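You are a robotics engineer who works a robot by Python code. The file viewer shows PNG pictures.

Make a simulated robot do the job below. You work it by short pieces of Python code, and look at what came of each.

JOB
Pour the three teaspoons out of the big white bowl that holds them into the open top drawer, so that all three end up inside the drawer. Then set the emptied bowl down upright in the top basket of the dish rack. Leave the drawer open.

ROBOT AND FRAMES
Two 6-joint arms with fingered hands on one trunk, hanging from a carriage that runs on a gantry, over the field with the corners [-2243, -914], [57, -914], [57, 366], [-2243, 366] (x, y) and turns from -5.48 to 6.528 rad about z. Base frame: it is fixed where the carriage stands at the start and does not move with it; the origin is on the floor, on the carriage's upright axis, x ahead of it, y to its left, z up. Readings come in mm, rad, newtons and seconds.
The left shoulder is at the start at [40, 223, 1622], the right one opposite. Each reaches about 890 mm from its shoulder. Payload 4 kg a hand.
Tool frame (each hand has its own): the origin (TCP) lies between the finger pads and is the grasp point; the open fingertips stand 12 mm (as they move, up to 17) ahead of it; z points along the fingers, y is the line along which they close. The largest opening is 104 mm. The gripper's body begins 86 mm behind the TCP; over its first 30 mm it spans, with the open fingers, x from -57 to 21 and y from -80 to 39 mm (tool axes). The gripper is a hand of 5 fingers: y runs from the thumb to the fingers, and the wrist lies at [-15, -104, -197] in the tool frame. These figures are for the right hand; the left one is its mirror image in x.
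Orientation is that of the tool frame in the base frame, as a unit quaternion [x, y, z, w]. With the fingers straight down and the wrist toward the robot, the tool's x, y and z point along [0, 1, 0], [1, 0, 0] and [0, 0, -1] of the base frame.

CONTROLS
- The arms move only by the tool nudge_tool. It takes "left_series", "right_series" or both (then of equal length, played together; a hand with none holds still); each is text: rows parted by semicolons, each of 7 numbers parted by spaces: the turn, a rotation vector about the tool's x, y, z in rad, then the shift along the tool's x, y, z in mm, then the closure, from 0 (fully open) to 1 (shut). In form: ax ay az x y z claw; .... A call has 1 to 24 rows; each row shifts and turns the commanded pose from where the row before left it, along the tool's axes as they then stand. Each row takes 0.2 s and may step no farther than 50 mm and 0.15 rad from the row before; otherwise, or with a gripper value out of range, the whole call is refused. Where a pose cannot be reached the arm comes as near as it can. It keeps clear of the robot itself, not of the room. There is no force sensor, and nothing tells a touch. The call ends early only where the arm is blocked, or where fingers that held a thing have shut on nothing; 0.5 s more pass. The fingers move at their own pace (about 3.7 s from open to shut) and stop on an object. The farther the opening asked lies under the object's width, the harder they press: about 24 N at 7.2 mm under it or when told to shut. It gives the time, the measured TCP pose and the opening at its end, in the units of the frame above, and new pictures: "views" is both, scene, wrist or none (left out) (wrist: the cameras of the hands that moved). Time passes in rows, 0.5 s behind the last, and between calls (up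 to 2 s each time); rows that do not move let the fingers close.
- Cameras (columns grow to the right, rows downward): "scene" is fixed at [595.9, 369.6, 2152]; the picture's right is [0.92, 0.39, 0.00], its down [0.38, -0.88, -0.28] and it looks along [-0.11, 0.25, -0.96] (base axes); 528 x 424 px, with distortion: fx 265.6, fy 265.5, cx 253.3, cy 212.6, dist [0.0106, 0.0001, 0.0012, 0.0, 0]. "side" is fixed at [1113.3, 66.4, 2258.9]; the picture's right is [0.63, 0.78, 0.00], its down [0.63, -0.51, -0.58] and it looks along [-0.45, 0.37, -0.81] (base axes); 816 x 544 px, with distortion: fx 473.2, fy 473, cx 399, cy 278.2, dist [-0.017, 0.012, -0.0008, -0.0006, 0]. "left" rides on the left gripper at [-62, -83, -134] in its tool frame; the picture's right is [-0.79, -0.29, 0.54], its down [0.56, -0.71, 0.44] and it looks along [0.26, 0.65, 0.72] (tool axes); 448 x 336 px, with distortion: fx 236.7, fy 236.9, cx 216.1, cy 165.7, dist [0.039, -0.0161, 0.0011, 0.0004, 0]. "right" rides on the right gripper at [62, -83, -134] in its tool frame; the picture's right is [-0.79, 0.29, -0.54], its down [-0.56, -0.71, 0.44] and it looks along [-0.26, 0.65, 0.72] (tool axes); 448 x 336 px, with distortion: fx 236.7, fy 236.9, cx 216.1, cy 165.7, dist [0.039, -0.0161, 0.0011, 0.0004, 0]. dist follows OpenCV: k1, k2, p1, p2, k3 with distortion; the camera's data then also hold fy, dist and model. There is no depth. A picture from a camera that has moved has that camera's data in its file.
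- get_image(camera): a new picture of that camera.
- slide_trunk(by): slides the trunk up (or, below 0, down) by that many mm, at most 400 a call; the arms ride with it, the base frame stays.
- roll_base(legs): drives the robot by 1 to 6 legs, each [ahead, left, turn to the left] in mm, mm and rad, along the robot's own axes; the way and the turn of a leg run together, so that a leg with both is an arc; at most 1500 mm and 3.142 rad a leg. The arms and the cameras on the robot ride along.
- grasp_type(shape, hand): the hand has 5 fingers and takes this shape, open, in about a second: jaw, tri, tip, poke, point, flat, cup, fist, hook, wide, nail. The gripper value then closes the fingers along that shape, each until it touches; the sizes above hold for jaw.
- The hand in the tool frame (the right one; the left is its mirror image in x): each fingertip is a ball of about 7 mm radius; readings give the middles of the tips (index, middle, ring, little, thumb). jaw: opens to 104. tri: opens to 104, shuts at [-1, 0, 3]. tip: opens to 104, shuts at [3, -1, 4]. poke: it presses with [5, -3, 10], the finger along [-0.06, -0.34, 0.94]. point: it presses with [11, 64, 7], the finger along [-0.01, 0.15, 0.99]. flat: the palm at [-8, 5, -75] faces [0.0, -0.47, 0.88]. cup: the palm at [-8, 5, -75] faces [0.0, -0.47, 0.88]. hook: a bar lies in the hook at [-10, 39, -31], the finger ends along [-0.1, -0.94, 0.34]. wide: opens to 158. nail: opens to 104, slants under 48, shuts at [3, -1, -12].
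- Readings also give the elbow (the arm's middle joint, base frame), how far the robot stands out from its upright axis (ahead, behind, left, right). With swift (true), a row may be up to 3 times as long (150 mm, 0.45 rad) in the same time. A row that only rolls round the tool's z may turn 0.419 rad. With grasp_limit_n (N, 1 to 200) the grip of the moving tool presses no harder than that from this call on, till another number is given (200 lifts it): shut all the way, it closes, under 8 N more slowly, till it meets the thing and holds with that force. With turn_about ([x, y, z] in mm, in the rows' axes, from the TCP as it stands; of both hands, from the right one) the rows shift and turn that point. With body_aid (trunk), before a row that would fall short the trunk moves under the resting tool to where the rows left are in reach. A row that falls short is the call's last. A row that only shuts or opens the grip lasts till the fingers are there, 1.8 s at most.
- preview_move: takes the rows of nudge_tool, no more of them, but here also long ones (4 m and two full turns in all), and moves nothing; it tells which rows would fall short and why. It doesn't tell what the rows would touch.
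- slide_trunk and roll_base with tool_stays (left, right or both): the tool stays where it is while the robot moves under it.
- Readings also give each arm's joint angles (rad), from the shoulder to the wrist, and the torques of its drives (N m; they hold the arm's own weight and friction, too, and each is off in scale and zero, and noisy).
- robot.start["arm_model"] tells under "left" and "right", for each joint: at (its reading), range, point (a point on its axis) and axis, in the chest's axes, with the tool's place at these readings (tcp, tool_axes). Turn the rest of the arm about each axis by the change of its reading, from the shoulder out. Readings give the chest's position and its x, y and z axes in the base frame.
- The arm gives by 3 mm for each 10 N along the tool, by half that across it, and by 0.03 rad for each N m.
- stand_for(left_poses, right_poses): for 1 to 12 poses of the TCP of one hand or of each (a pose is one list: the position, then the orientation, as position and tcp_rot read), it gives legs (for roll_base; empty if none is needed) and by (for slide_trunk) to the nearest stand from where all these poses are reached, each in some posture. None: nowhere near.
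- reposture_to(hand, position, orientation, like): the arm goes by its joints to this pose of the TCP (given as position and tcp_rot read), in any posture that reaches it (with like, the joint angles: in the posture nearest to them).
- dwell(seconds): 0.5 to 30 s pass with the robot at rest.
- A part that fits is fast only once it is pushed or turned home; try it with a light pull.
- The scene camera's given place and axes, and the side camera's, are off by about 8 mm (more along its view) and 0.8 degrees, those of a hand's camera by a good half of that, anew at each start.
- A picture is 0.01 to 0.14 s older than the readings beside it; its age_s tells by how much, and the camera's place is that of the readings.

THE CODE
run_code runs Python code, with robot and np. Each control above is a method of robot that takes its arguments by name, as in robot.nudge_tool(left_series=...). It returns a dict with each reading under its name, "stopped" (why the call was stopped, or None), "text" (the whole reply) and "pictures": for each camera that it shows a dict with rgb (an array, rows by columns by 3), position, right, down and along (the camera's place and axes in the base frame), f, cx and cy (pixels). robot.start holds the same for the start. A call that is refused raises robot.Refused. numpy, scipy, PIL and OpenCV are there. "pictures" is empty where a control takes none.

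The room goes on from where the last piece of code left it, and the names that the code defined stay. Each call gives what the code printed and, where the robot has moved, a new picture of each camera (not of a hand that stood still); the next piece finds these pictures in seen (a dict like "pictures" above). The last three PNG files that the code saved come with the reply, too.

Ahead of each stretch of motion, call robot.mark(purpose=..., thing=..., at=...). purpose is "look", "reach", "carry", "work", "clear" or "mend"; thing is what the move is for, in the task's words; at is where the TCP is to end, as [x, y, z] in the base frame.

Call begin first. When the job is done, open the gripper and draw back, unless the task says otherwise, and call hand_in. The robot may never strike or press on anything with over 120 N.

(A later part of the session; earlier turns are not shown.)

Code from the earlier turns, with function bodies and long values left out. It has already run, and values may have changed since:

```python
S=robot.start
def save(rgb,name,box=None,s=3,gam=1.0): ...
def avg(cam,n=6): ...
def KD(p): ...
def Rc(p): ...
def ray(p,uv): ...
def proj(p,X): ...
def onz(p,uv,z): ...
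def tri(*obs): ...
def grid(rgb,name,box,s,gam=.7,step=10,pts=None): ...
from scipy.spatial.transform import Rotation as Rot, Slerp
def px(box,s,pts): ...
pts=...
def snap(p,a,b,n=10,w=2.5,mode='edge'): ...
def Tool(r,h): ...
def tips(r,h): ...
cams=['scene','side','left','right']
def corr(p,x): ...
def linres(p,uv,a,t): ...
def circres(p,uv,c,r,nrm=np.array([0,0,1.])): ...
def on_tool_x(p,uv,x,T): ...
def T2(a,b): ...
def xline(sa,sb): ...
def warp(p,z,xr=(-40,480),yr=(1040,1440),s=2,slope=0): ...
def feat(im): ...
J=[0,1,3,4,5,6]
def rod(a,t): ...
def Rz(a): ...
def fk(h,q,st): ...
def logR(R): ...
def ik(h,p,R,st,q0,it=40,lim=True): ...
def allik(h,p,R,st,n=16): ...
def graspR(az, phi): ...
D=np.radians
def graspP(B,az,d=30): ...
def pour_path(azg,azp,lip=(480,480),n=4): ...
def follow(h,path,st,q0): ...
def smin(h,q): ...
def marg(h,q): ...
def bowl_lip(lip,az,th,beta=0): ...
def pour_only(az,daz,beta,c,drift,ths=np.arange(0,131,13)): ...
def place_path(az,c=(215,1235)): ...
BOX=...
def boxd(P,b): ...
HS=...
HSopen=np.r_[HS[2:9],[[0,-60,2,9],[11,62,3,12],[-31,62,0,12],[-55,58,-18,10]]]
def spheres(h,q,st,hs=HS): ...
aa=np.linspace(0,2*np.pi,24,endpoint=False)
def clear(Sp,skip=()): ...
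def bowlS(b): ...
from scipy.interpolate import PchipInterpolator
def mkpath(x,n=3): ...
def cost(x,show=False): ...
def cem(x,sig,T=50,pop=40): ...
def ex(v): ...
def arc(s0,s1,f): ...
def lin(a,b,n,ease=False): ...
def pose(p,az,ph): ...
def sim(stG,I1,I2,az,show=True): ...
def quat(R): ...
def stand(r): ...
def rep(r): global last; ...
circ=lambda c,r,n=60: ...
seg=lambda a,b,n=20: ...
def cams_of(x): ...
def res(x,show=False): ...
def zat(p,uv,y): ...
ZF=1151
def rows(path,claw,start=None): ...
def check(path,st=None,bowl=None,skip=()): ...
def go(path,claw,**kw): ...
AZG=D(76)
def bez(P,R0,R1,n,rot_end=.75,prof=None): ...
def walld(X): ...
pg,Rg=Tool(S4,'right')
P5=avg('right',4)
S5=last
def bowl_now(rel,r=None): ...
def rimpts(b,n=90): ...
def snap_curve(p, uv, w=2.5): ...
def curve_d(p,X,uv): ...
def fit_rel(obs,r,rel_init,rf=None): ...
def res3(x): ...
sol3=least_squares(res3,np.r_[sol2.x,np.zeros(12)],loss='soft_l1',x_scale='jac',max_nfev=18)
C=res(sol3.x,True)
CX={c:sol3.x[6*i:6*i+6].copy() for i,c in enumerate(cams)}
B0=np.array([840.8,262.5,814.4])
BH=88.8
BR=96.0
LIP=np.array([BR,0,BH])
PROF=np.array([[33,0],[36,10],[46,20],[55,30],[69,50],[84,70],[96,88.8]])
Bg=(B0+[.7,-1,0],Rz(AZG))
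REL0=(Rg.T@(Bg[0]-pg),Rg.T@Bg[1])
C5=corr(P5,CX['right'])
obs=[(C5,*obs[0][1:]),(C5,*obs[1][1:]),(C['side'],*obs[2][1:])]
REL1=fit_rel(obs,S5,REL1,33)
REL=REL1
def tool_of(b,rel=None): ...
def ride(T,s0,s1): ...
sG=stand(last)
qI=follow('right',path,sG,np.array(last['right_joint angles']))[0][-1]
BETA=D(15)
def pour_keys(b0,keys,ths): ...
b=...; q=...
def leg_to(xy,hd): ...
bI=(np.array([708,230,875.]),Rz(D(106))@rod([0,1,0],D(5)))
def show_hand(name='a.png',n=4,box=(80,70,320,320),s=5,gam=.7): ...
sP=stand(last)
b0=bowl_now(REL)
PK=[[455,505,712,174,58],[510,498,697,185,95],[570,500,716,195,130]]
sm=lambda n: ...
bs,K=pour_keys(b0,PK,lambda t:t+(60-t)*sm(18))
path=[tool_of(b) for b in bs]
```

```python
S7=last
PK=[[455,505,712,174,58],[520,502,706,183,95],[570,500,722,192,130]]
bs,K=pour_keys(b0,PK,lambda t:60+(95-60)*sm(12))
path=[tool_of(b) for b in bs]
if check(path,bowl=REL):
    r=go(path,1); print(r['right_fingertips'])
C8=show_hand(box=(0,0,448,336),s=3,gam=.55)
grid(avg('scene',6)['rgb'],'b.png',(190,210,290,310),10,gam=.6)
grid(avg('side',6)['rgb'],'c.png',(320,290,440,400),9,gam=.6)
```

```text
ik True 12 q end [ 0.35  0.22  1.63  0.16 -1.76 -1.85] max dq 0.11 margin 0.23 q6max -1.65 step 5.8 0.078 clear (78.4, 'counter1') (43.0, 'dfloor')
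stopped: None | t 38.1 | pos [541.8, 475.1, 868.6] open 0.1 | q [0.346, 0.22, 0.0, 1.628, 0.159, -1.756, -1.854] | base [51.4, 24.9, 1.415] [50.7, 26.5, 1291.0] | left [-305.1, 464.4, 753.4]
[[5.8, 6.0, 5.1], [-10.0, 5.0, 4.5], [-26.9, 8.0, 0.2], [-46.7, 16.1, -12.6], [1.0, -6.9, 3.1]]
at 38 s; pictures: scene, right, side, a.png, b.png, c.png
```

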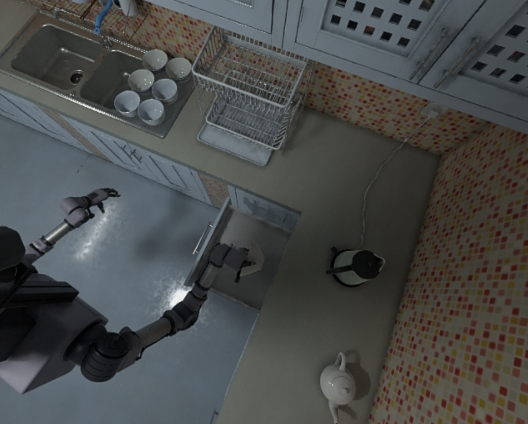

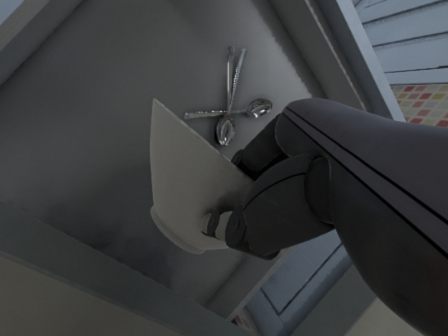

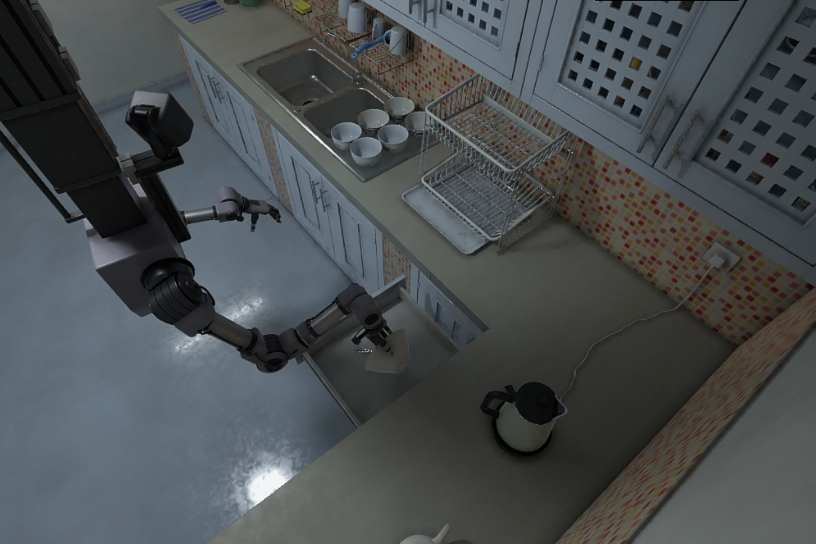

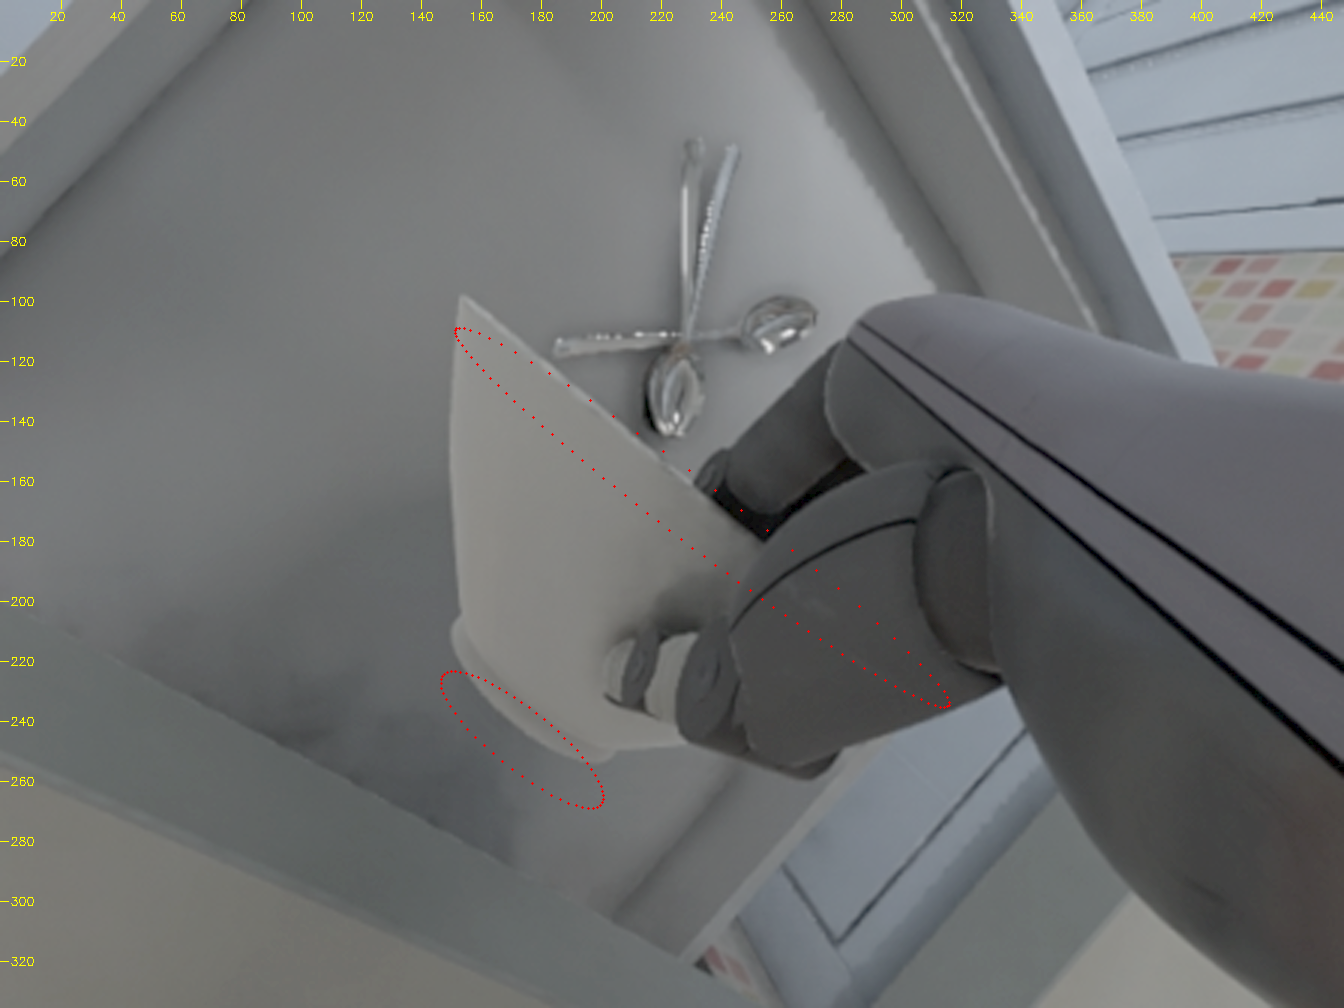

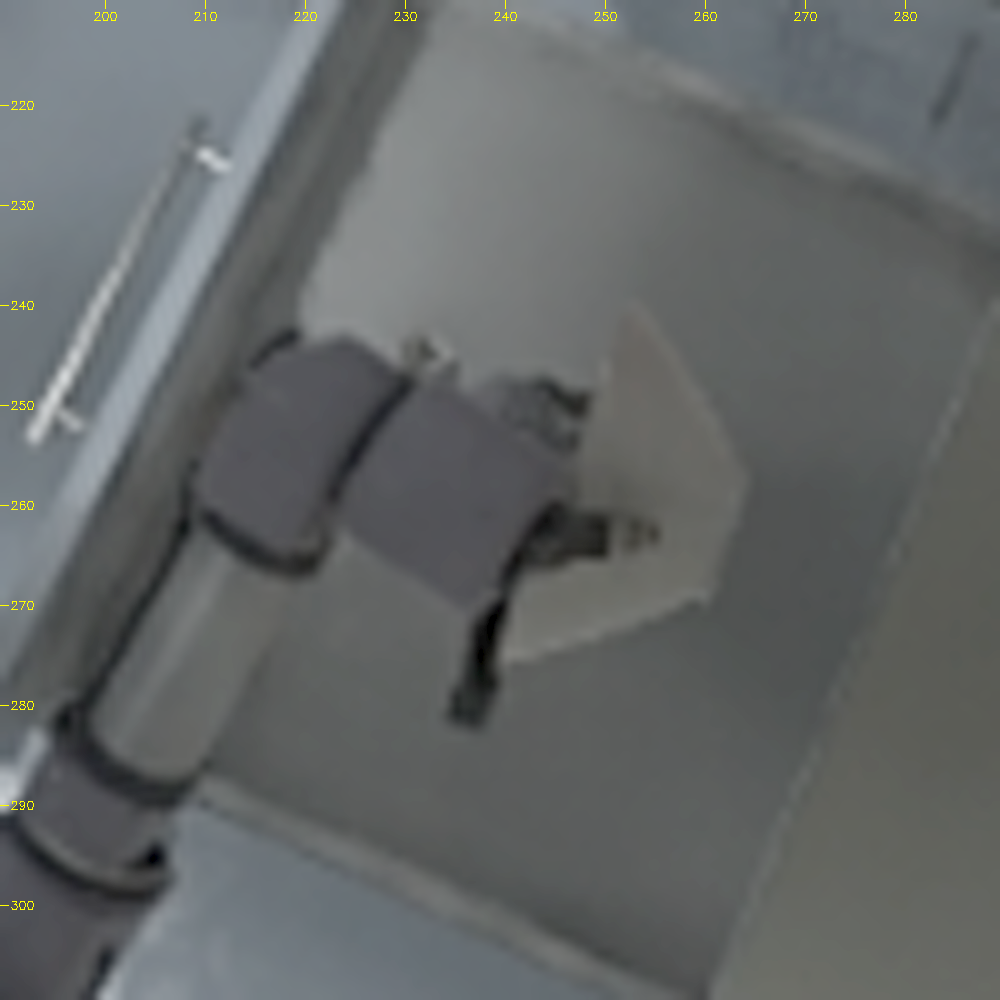

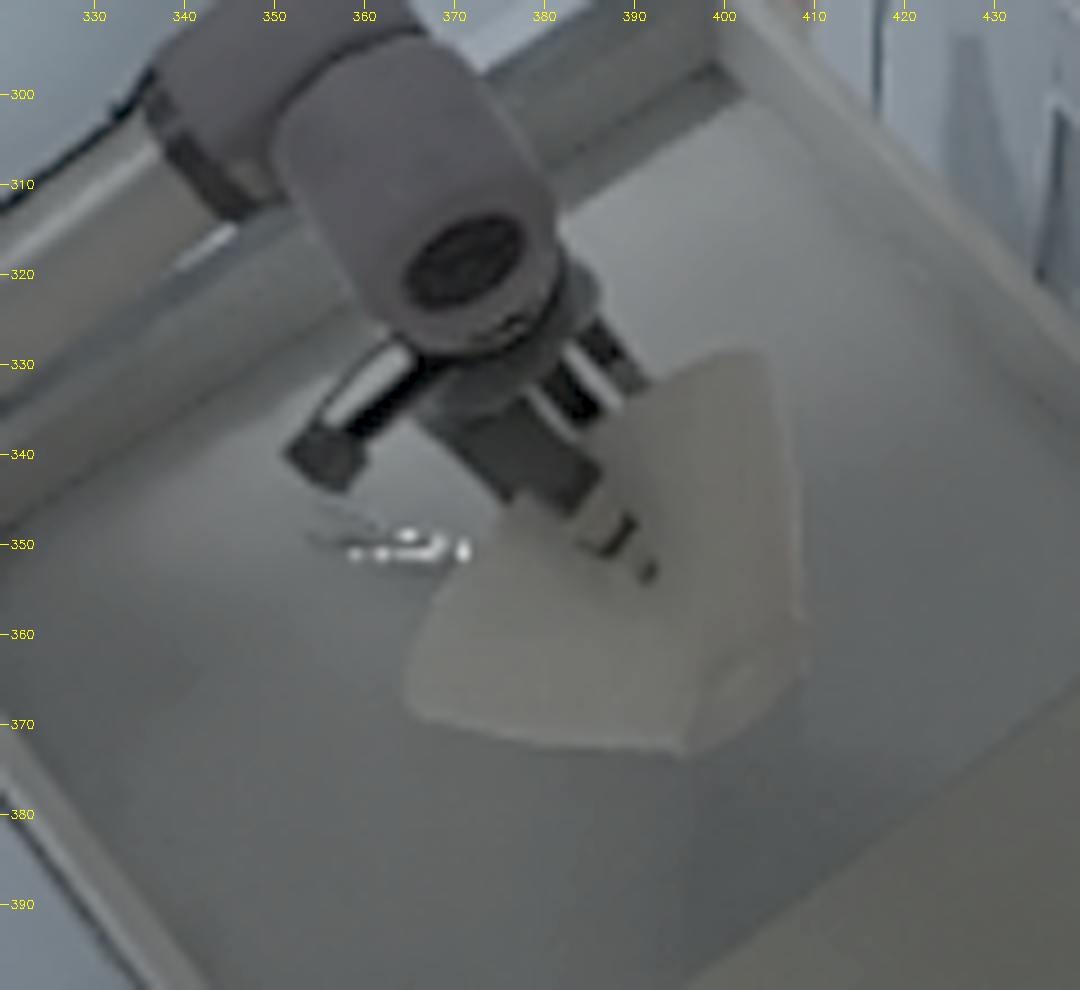

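```python
S8=last
print('thumb MCP',[on_tool_x(C5,(235,225),x,Tool(S5,'right')) for x in (11,14,17)],'IP',[on_tool_x(C5,(213,224),x,Tool(S5,'right')) for x in (8,10,12)])
HS[:]=np.array([[0,-10,3,9],[2,-22,-24,11],[3,-32,-55,13],[5,-30,-95,18],[-15,-65,-145,34],[-15,-104,-197,50],[62,-90,-141,20],[8,28,-80,15],[-45,22,-85,15],[-20,-10,-105,32],[4,-31,-75,17],[-10,30,-38,11],[-50,18,-14,8]],float)
BOX['rackF']=([0,1064,813],[440,1079,1227]); BOX['rackB']=([0,1368,813],[440,1440,1260]); BOX['hump']=([0,1070,1130],[440,1135,1172])
def place_poses(cx,az,cy=1240,azp=None,n=(6,8)):
    azp=az if azp is None else azp
    pre=tool_of((np.array([cx+15,925,1257.]),Rz(D(azp))))
    over=tool_of((np.array([cx,1135,1255.]),Rz(D(az))))
    pf,Rf=tool_of((np.array([cx,cy,ZF]),Rz(D(az))),REL0); Rf=Rf@rod([1,0,0],D(4))
    touch=(pf+Rz(D(az))@[13,0,26],Rf)
    return [pre]+lin(pre,over,n[0])+bez([over[0],over[0]+[0,60,0],touch[0]+[0,0,45],touch[0]],over[1],Rf,n[1],.9,lambda f:f)+[(pf,Rf)]
for hd in [95,100,106]:
  for cz in [1470,1520,1570]:
    for cx in [170,215]:
        s=np.array([52,360,D(hd),cz]); path=place_poses(cx,122,azp=118)
        qs,ok=follow('right',path[::-1],s,[.8,.1,0,1,1,-.7,-.9]); qs=np.array(qs)[::-1]
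        if ok: print(hd,cz,cx,qs[0][J].round(2),qs[6][J].round(2),qs[-1][J].round(2),round(min(marg('right',q) for q in qs),2),qs[:,5].max().round(2),min(clear(spheres('right',q,s)) for q in qs),ride(path[0],s,sP)[0].round())
        else: print(hd,cz,cx,'fail',len(qs))
print([clear(bowlS((p+R@REL[0],R@REL[1]))) for p,R in path])
```

```text
thumb MCP [array([ 11. , -33.1, -48.8]), array([ 14. , -36.3, -53.9]), array([ 17. , -39.5, -59.1])] IP [array([  8. , -22. , -19.2]), array([ 10. , -24.4, -23.6]), array([ 12. , -26.9, -27.9])]
95 1470 170 fail 15
95 1470 215 [-0.2   0.73  2.48  0.47 -0.51  0.25] [ 0.51  0.34  1.77  1.02 -0.82 -0.53] [ 0.84  0.2   1.05  0.97 -0.8  -0.81] 0.03 -0.51 (17.4, 'rackF') [ 368.  461. 1134.]
95 1520 170 [-0.16  0.28  2.47  0.63 -0.74 -0.27] [ 0.46  0.2   1.73  0.96 -0.79 -0.64] [ 0.82  0.11  0.95  0.98 -0.7  -0.91] 0.04 -0.7 (17.4, 'rackF') [ 324.  472. 1084.]
95 1520 215 [-0.27  0.62  2.42  0.58 -0.45  0.01] [ 0.45  0.34  1.71  1.11 -0.75 -0.66] [ 0.83  0.2   0.92  1.1  -0.73 -0.98] 0.09 -0.45 (17.4, 'rackF') [ 368.  461. 1084.]
95 1570 170 [-0.23  0.26  2.38  0.73 -0.62 -0.43] [ 0.41  0.2   1.65  1.06 -0.71 -0.79] [ 0.86  0.12  0.75  1.18 -0.62 -1.17] 0.13 -0.62 (17.4, 'rackF') [ 324.  472. 1034.]
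95 1570 215 [-0.31  0.54  2.34  0.74 -0.38 -0.24] [ 0.41  0.33  1.63  1.22 -0.69 -0.83] [ 0.89  0.21  0.67  1.31 -0.67 -1.26] 0.17 -0.38 (17.4, 'rackF') [ 368.  461. 1034.]
100 1470 170 fail 15
100 1470 215 fail 15
100 1520 170 [-0.3   0.48  2.48  0.42 -0.53  0.03] [ 0.37  0.35  1.81  0.96 -0.7  -0.52] [ 0.72  0.22  1.11  0.96 -0.69 -0.79] 0.03 -0.53 (17.4, 'rackF') [ 362.  447. 1084.]
100 1520 215 fail 15
100 1570 170 [-0.36  0.41  2.4   0.55 -0.43 -0.18] [ 0.32  0.33  1.73  1.07 -0.62 -0.68] [ 0.73  0.22  0.95  1.13 -0.62 -1.  ] 0.11 -0.43 (17.4, 'rackF') [ 362.  447. 1034.]
100 1570 215 [-0.47  0.68  2.29  0.21 -0.14  0.33] [ 0.3   0.48  1.71  1.25 -0.57 -0.73] [ 0.74  0.3   0.9   1.26 -0.66 -1.09] 0.22 -0.14 (17.4, 'rackF') [ 404.  432. 1034.]
106 1470 170 fail 14
106 1470 215 fail 12
106 1520 170 fail 15
106 1520 215 fail 13
106 1570 170 fail 15
106 1570 215 fail 13
[(103.3, 'rackF'), (76.4, 'rackF'), (46.4, 'rackF'), (29.0, 'rackF'), (28.7, 'rackF'), (28.3, 'rackF'), (36.2, 'rackF'), (48.4, 'rackF'), (62.4, 'rackF'), (72.3, 'hump'), (70.5, 'hump'), (51.2, 'rackB'), (29.6, 'rackB'), (17.3, 'rackB'), (13.7, 'rackB'), (24.7, 'rackB')]
at 38 s; pictures: none, as the robot has not moved
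```

```python
sB=np.array([50,358,D(96),1510.]); sP=stand(last)
bPre=(np.array([195,1060,1257.]),Rz(D(120)))
T=ride(tool_of(bPre),sB,sP); p0,R0=Tool(last,'right')
path=bez([p0,p0+[-20,15,110],T[0]+[60,-60,-20],T[0]],R0,T[1],22,1.0)
print(T[0])
robot.mark(purpose='carry',thing='emptied big white bowl to the top basket of the dish rack',at=[220,1172,1208])
if check(path,bowl=REL):
    pv=robot.preview_move(right_series=rows(path,1)); print(pv['text'])
    qs=np.array(follow('right',path,sP,np.array(last['right_joint angles']))[0]); print(qs[::3][:,J].round(2))
    if pv['text'].startswith('every row') and qs[:,5].max()<-.4:
        r=go(path,1); print(r['right_fingertips'])
        if r['stopped'] is None:
            r=robot.slide_trunk(by=float(sB[3]-stand(last)[3])); rep(r)
        C9=show_hand(box=(0,0,448,336),s=3)
        grid(C9['rgb'],'b.png',(80,70,320,320),5,step=20)
        Sd9=avg('side',4); uv=proj(C['side'],rimpts(bowl_now(REL))); c_=uv.mean(0).astype(int); bx9=(c_[0]-70,c_[1]-60,c_[0]+70,c_[1]+70); print(bx9)
        grid(Sd9['rgb'],'c.png',bx9,8,pts=uv)
```

```text
[ 381.111  596.995 1093.698]
ik True 22 q end [ 0.23  0.34  2.05  0.85 -0.74 -0.39] max dq 0.13 margin 0.22 q6max -0.74 step 21.5 0.13 clear (122.7, 'counter1') (43.5, 'dfloor')
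every row is in reach
right fingertips at the last pose, as now bent (base frame): [[371.0, 603.0, 1096.0], [386.0, 607.0, 1097.0], [403.0, 611.0, 1103.0], [422.0, 612.0, 1118.0], [379.0, 596.0, 1087.0]]
[[ 0.34  0.23  1.64  0.18 -1.76 -1.84]
 [ 0.35  0.31  1.72  0.38 -1.79 -1.69]
 [ 0.35  0.47  1.84  0.73 -1.73 -1.38]
 [ 0.32  0.64  1.94  1.05 -1.48 -1.05]
 [ 0.26  0.7   2.01  1.17 -1.16 -0.77]
 [ 0.23  0.6   2.06  1.07 -0.92 -0.54]
 [ 0.23  0.42  2.06  0.92 -0.79 -0.42]
 [ 0.23  0.34  2.05  0.85 -0.74 -0.39]]
stopped: None | t 42.9 | pos [378.7, 596.3, 1094.2] open 0.1 | q [0.241, 0.321, 0.0, 2.049, 0.834, -0.763, -0.389] | base [51.4, 24.9, 1.415] [50.6, 26.3, 1291.0] | left [-305.2, 464.0, 753.3]
[[6.7, 5.5, 4.3], [-10.0, 5.0, 4.5], [-26.9, 8.0, 0.2], [-47.6, 17.7, -12.4], [0.1, -8.2, 2.6]]
stopped: None | t 46.2 | pos [379.8, 598.3, 1313.6] open 0.1 | q [0.239, 0.321, 0.0, 2.047, 0.84, -0.756, -0.391] | base [51.4, 24.9, 1.415] [51.6, 24.5, 1509.7] | left [-304.6, 464.5, 971.5]
(np.int64(331), np.int64(127), np.int64(471), np.int64(257))
at 46 s; pictures: scene, right, left, side, a.png, b.png, c.png
```

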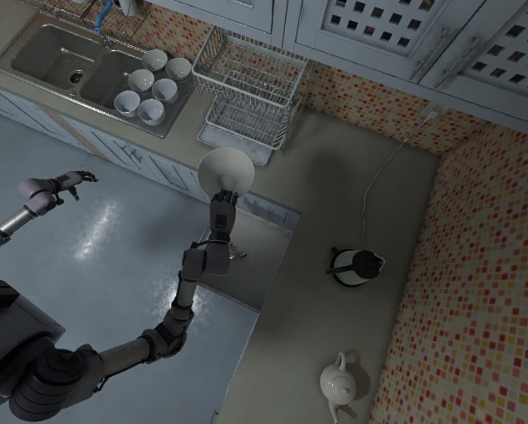

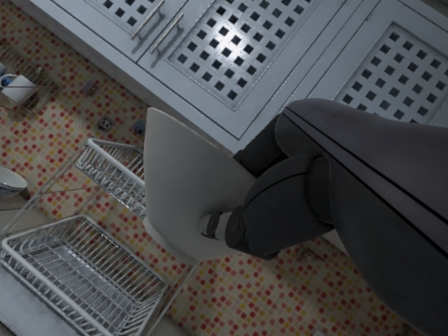

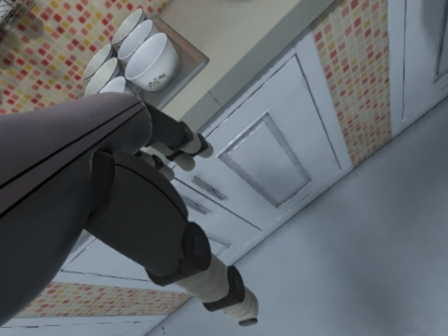

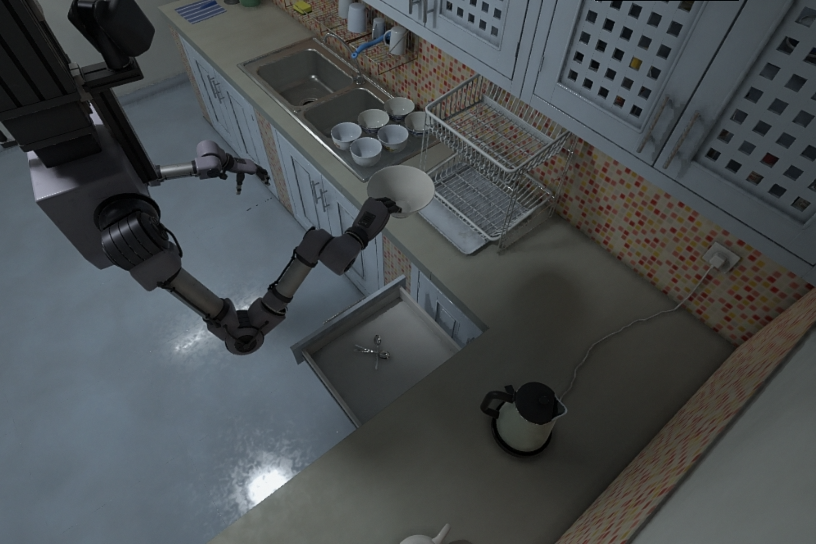

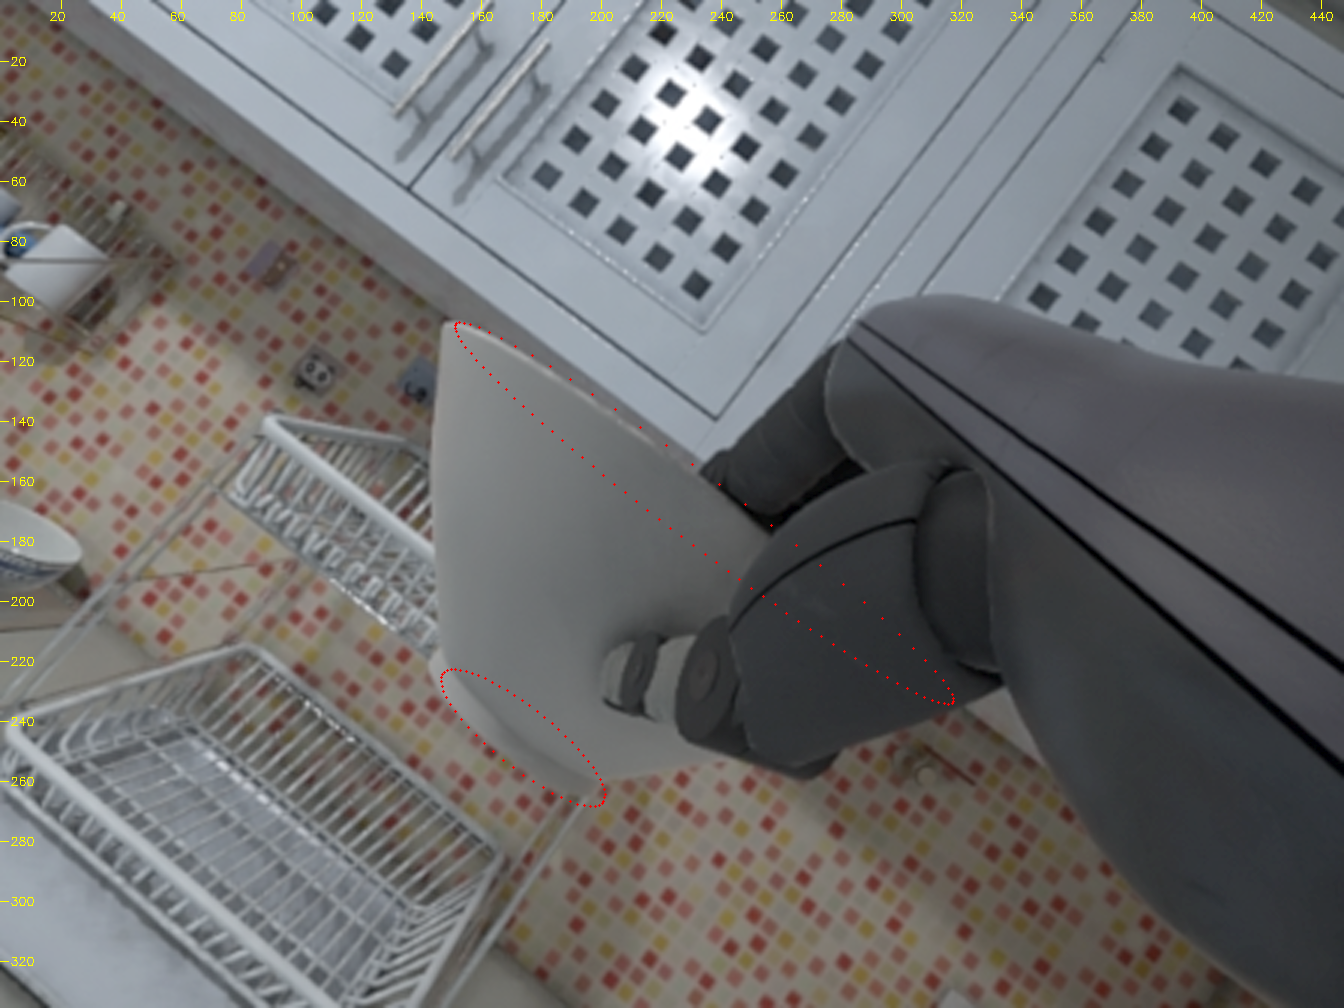

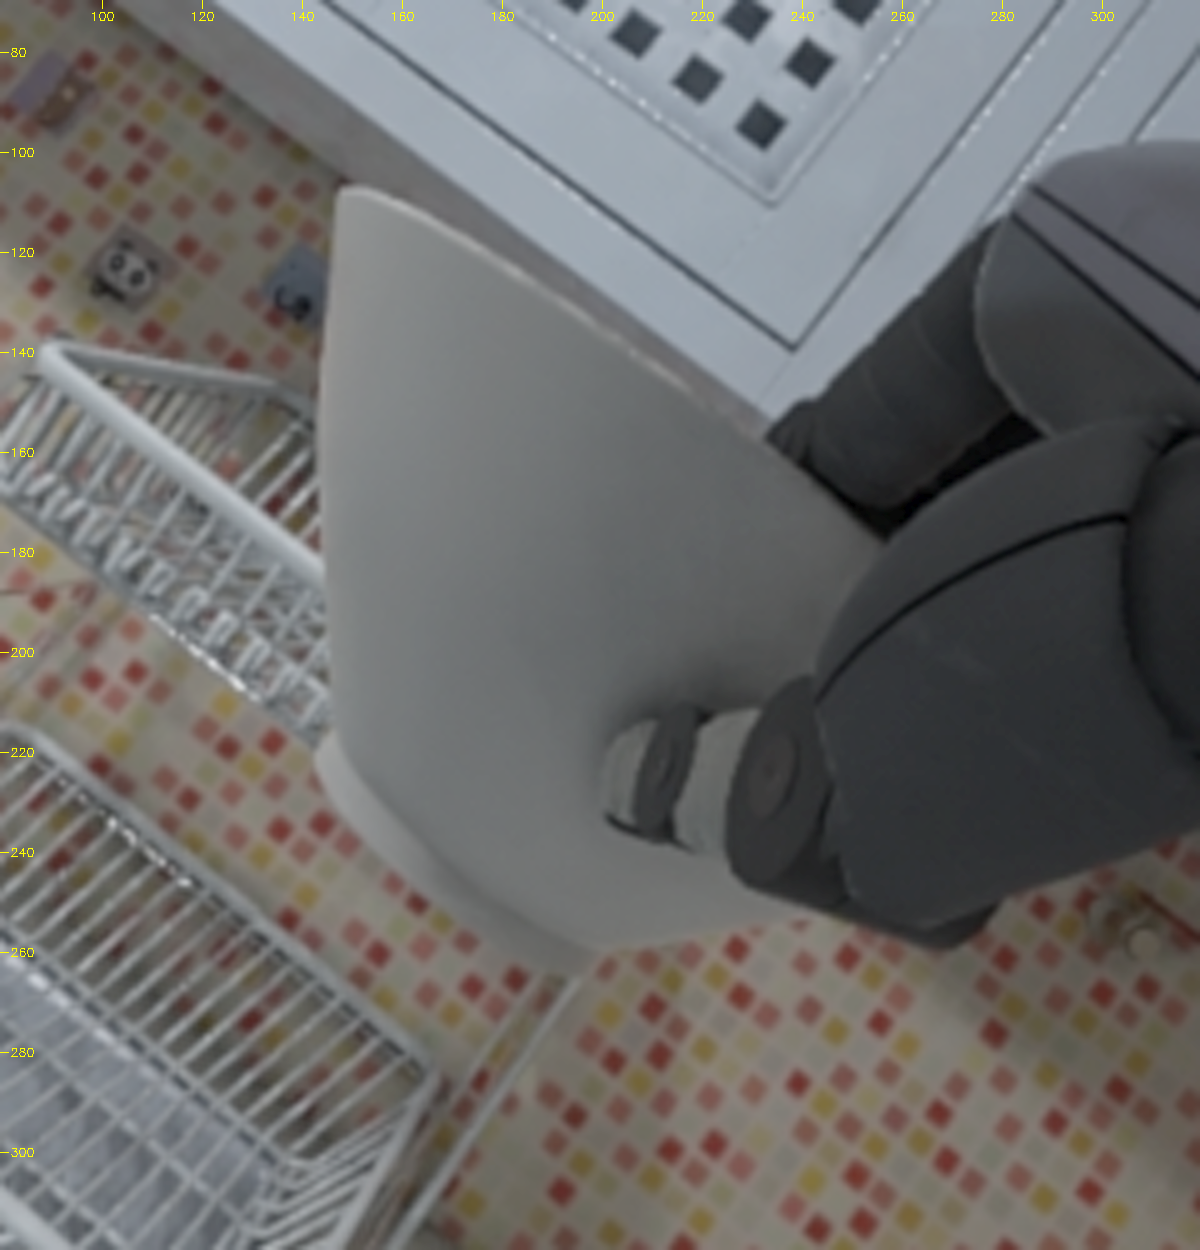

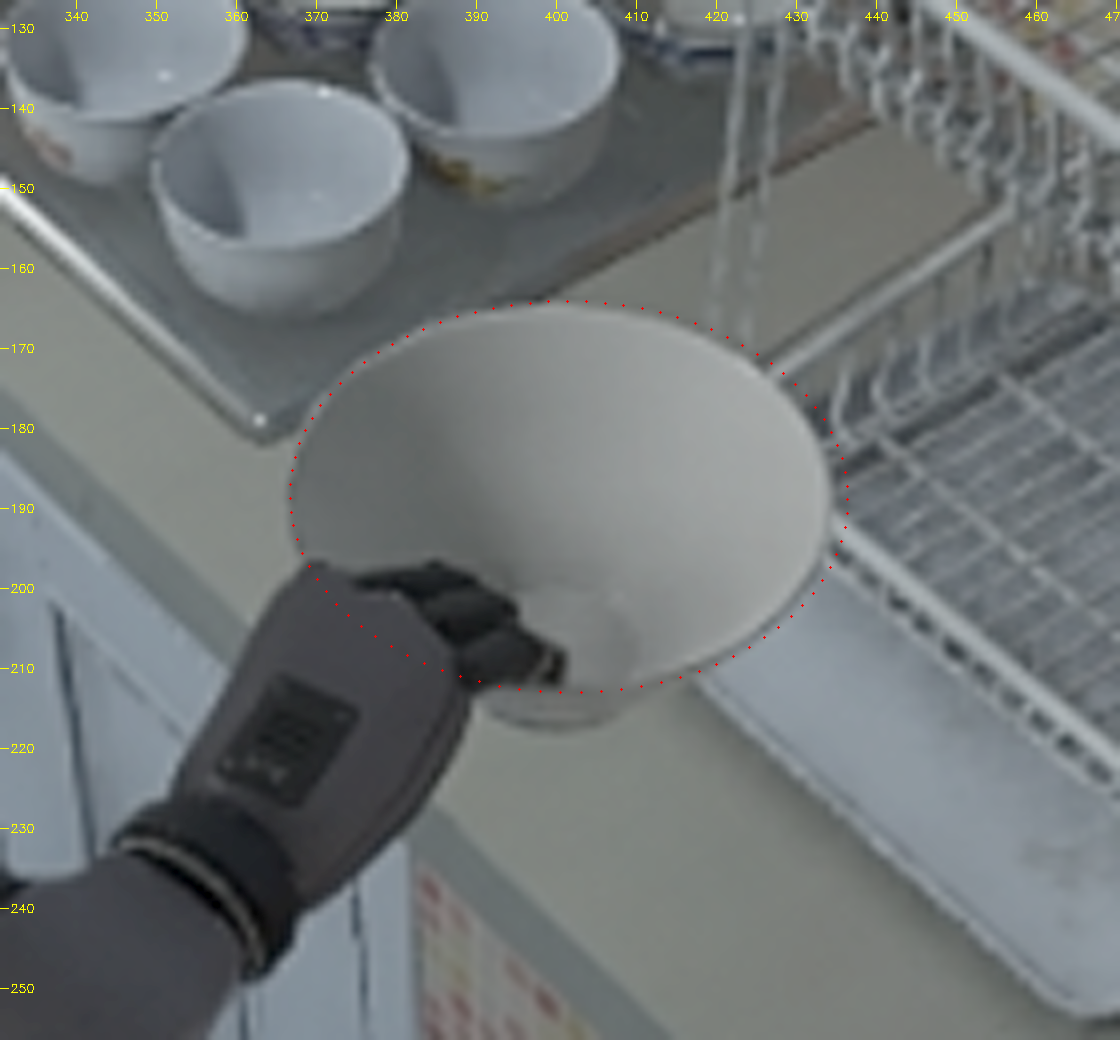

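```python
S9=last
obs9=[(C9,'rim',px((80,70),5,[(345,184),(390,193),(450,222),(520,264),(620,335),(700,393),(800,466),(880,528)])),
     (C9,'foot',px((80,70),5,[(313,762),(330,805),(370,852),(420,897),(480,939),(530,964),(572,974)])),
     (C['side'],'rim',px(bx9[:2],8,[(292,490),(318,410),(400,338),(540,301),(680,323),(780,385),(830,480),(812,570),(750,640),(660,684),(570,696)]))]
REL2=fit_rel(obs9,S9,REL1,33); REL=REL2
print('cam',C9['position'])
print('rail top',zat(C9,px((80,70),5,[(80,362),(200,460),(320,560)]),1075),'cupboard',zat(C9,snap(C9,(115,75),(228,149.5),5,2),1112),'door corner',tri((C9,px((80,70),5,(795,350))),(C['side'],pts['door1']['side']),(C['scene'],pts['door1']['scene'])))
print('rack FL',tri((C9,px((80,70),5,(50,350))),(C['side'],pts['rackFL']['side']),(C['scene'],pts['rackFL']['scene'])))
d=ray(C9,px((80,70),5,(275,388)))
for xx in (-10,0,10): print('back-left rail corner',C9['position']+d*(xx-C9['position'][0])/d[0])
print('low BR',tri((C9,px((80,70),5,(432,1075))),(C['side'],px((390,60),7,(1125,945)))),'low BL',tri((C9,px((0,0),3,(245,647))),(C['scene'],px((180,10),8,(405,490))),(C['side'],px((390,60),7,(635,570)))))
q=np.array(last['right_joint angles']); s0=stand(last); sB[3]=s0[3]
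for f in np.linspace(0,1,6):
    s=arc(s0,sB,f); b=ride(bowl_now(REL),s0,s); print(s.round(2),b[0].round(),clear(spheres('right',q,s)),clear(bowlS(b)),clear(spheres('left',np.array(S['left_joint angles']),s,HSopen)))
```

```text
turn in hand (deg, tool) [7.5 2.1 2.5] shift [-0.2  1.7  1.8] foot r 33.0 rms 1.19 | foot [ 365.6  669.  1258.4] up [ 0.005 -0.015  1.   ] tilt 0.9
cam [ 371.838  429.429 1324.334]
rail top [1227.1 1225.1 1222.4] cupboard [1418.5 1420.3 1421.2 1437.9 1439.7] door corner (array([ 331.2, 1111.3, 1480.6]), [array([0.2, 0. ]), array([0.4, 0.1]), array([-0.5, -0. ])])
rack FL (array([   7.5, 1076.5, 1221.7]), [array([0.5, 0.5]), array([-0.2, -0. ]), array([-0.3, -0.1])])
back-left rail corner [ -10.    1399.176 1258.842]
back-left rail corner [  -0.    1373.78  1260.557]
back-left rail corner [  10.    1348.383 1262.273]
low BR (array([ 429.5, 1387.5,  924.1]), [array([-0. , -0.8]), array([0.1, 0.7])]) low BL (array([  -1.3, 1412.3,  909.9]), [array([0.8, 1.4]), array([ 0.2, -1.1]), array([-1.7,  0.1])])
[  51.6    24.5     1.42 1509.7 ] [ 366.  669. 1258.] (402.7, 'counter1') (324.2, 'rackF') (323.8, 'counter2')
[  58.22   91.05    1.47 1509.7 ] [ 338.  751. 1258.] (374.0, 'rackF') (250.5, 'rackF') (283.9, 'counter2')
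[  61.37  157.86    1.52 1509.7 ] [ 307.  831. 1258.] (294.8, 'rackF') (181.7, 'rackF') (246.8, 'counter2')
[  61.05  224.74    1.57 1509.7 ] [ 271.  910. 1258.] (220.4, 'rackF') (117.2, 'rackF') (211.7, 'counter2')
[  57.26  291.51    1.62 1509.7 ] [ 231.  987. 1258.] (154.9, 'rackF') (54.4, 'rackF') (182.1, 'counter2')
[  50.    358.      1.68 1509.7 ] [ 188. 1062. 1258.] (94.6, 'rackF') (31.2, 'rackF') (159.8, 'counter2')
at 46 s; pictures: none, as the robot has not moved
```

```python
e_=snap(C9,px((80,70),5,(185,15)),px((80,70),5,(750,407)),7,2); zc=zat(C9,e_,1112); print(zc)
grid(C9['rgb'],'b.png',(30,0,260,170),5,step=20,pts=e_)
sB[:2]=[33,358]; print(max(arc(np.r_[last['robot x, y, heading'],s0[3]],sB,f)[0] for f in np.linspace(0,1,21)))
if np.median(zc)>1432:
    lg=leg_to(sB[:2],sB[2]); print(lg); r=robot.roll_base(legs=[lg]); rep(r)
    C10=show_hand(box=(0,0,448,336),s=3,n=8); print(bowl_now(REL)[0])
```

```text
[1418.9 1429.8 1432.9 1435.6 1438.3 1439.4 1439.7]
55.01127721154444
[333.46371682193836, 26.976098322804713, 0.26051608191455644]
stopped: None | t 49.1 | pos [191.6, 1002.8, 1313.7] open 0.1 | q [0.239, 0.323, 0.0, 2.049, 0.84, -0.754, -0.391] | base [29.0, 362.3, 1.688] [32.0, 363.9, 1509.2] | left [-430.5, 690.3, 971.6]
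[ 159.035 1067.407 1258.808]
at 49 s; pictures: scene, right, left, side, b.png, a.png
```

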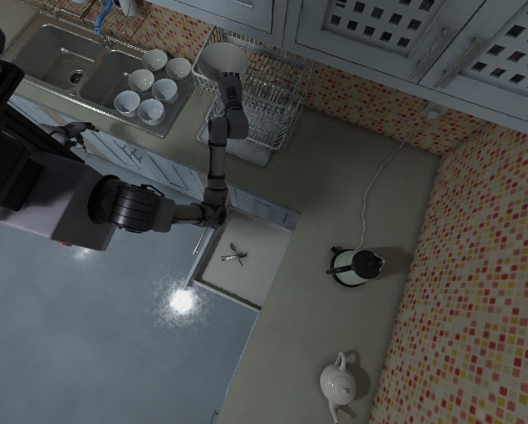

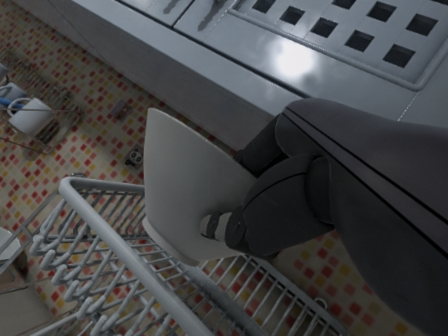

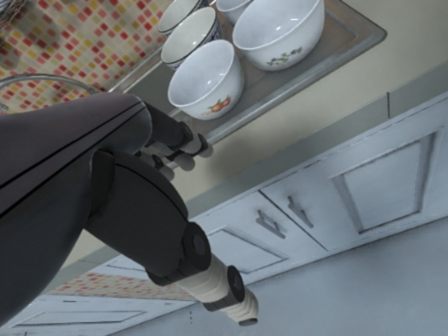

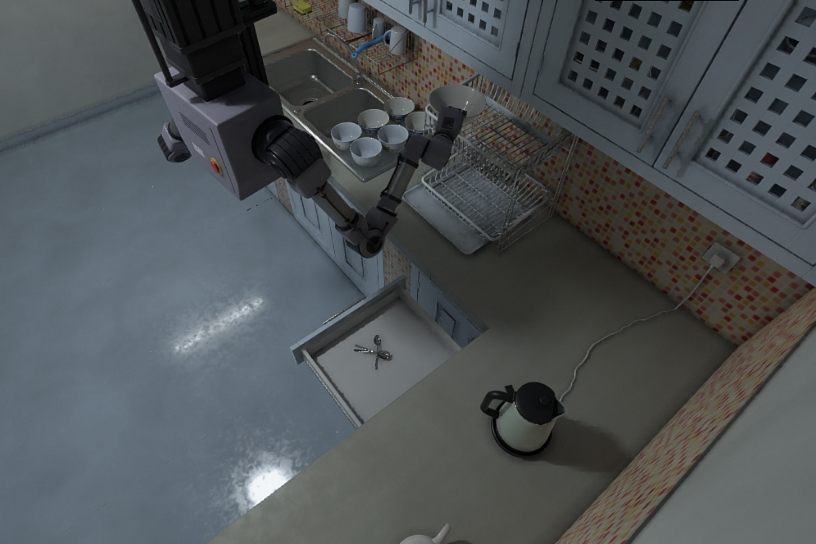

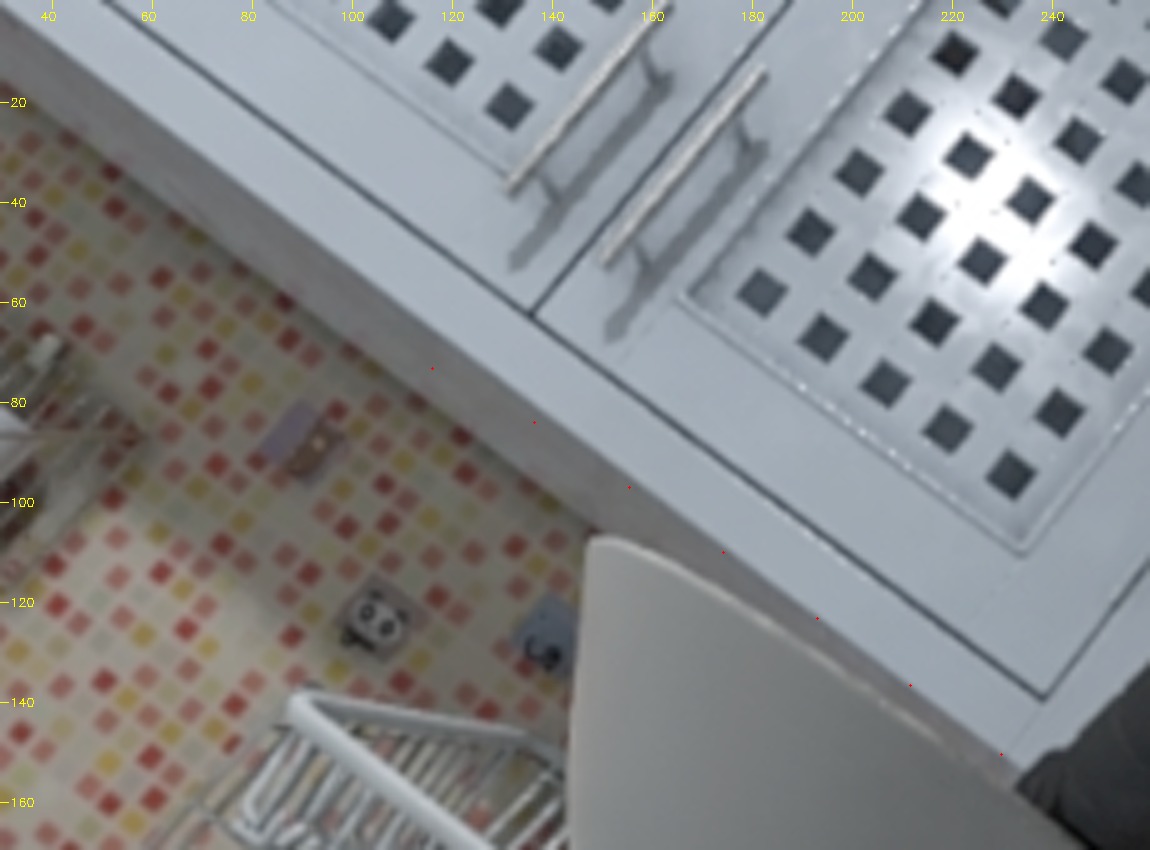

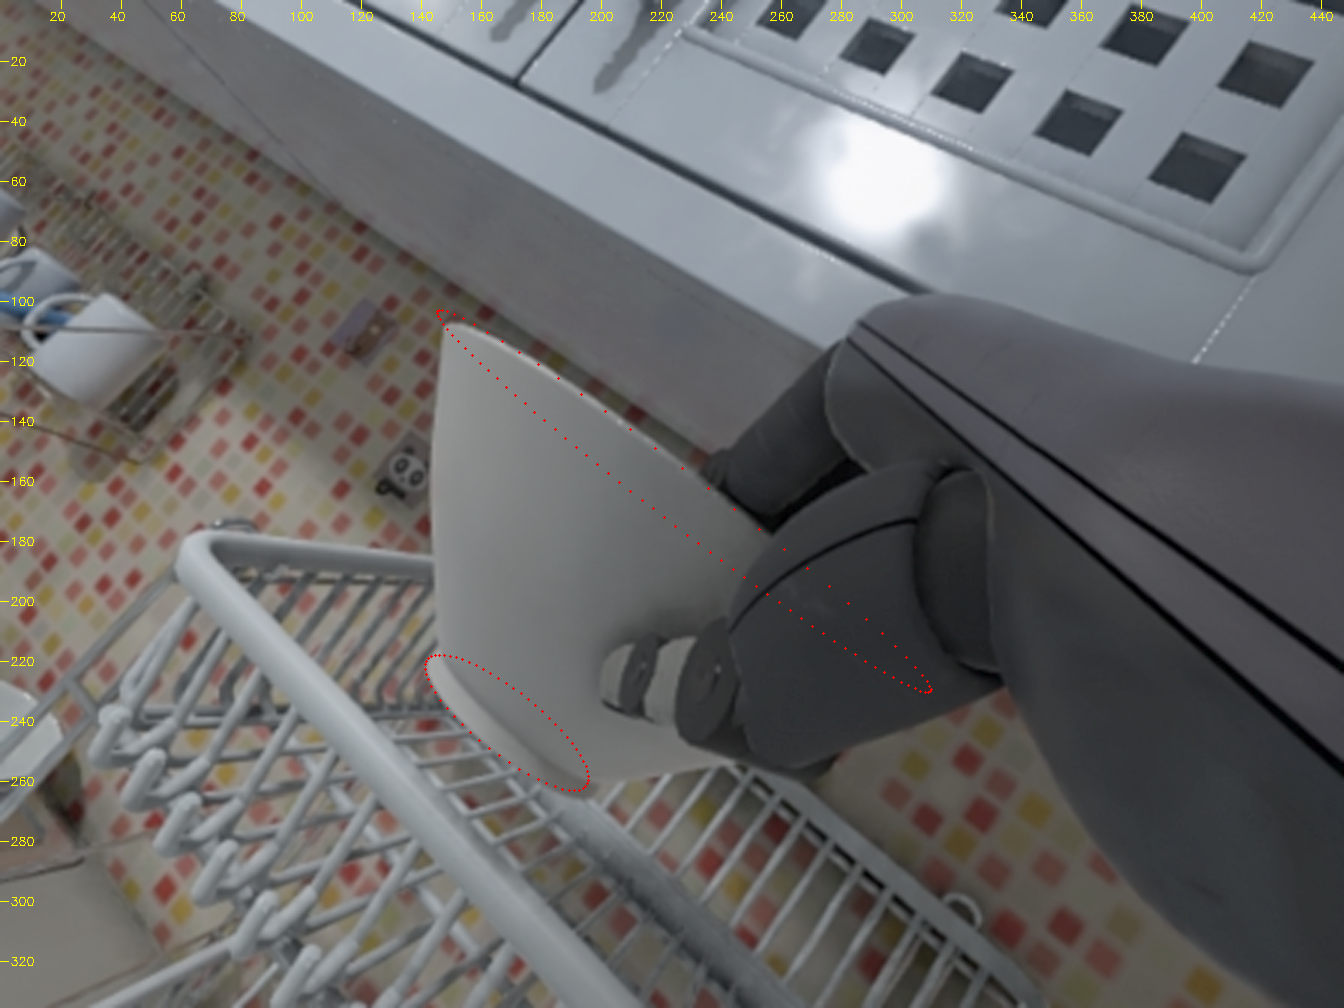

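```python
S10=last
print(C10['position'])
xl=lambda y,z: seg([20,y,z],[400,y-1.5,z],40)
grid(C10['rgb'],'a.png',(20,160,220,336),7,gam=.65)
grid(C10['rgb'],'b.png',(160,230,360,336),7,gam=.65,pts=proj(C10,np.r_[xl(1356,1150),xl(1366,1172),xl(1385,1260)]))
grid(C10['rgb'],'c.png',(20,160,220,336),7,gam=.65,pts=proj(C10,np.r_[xl(1172,1145),xl(1265,1145),xl(1072,1222)]))
```

```text
[ 232.045  837.295 1325.234]
at 49 s; pictures: a.png, b.png, c.png
```

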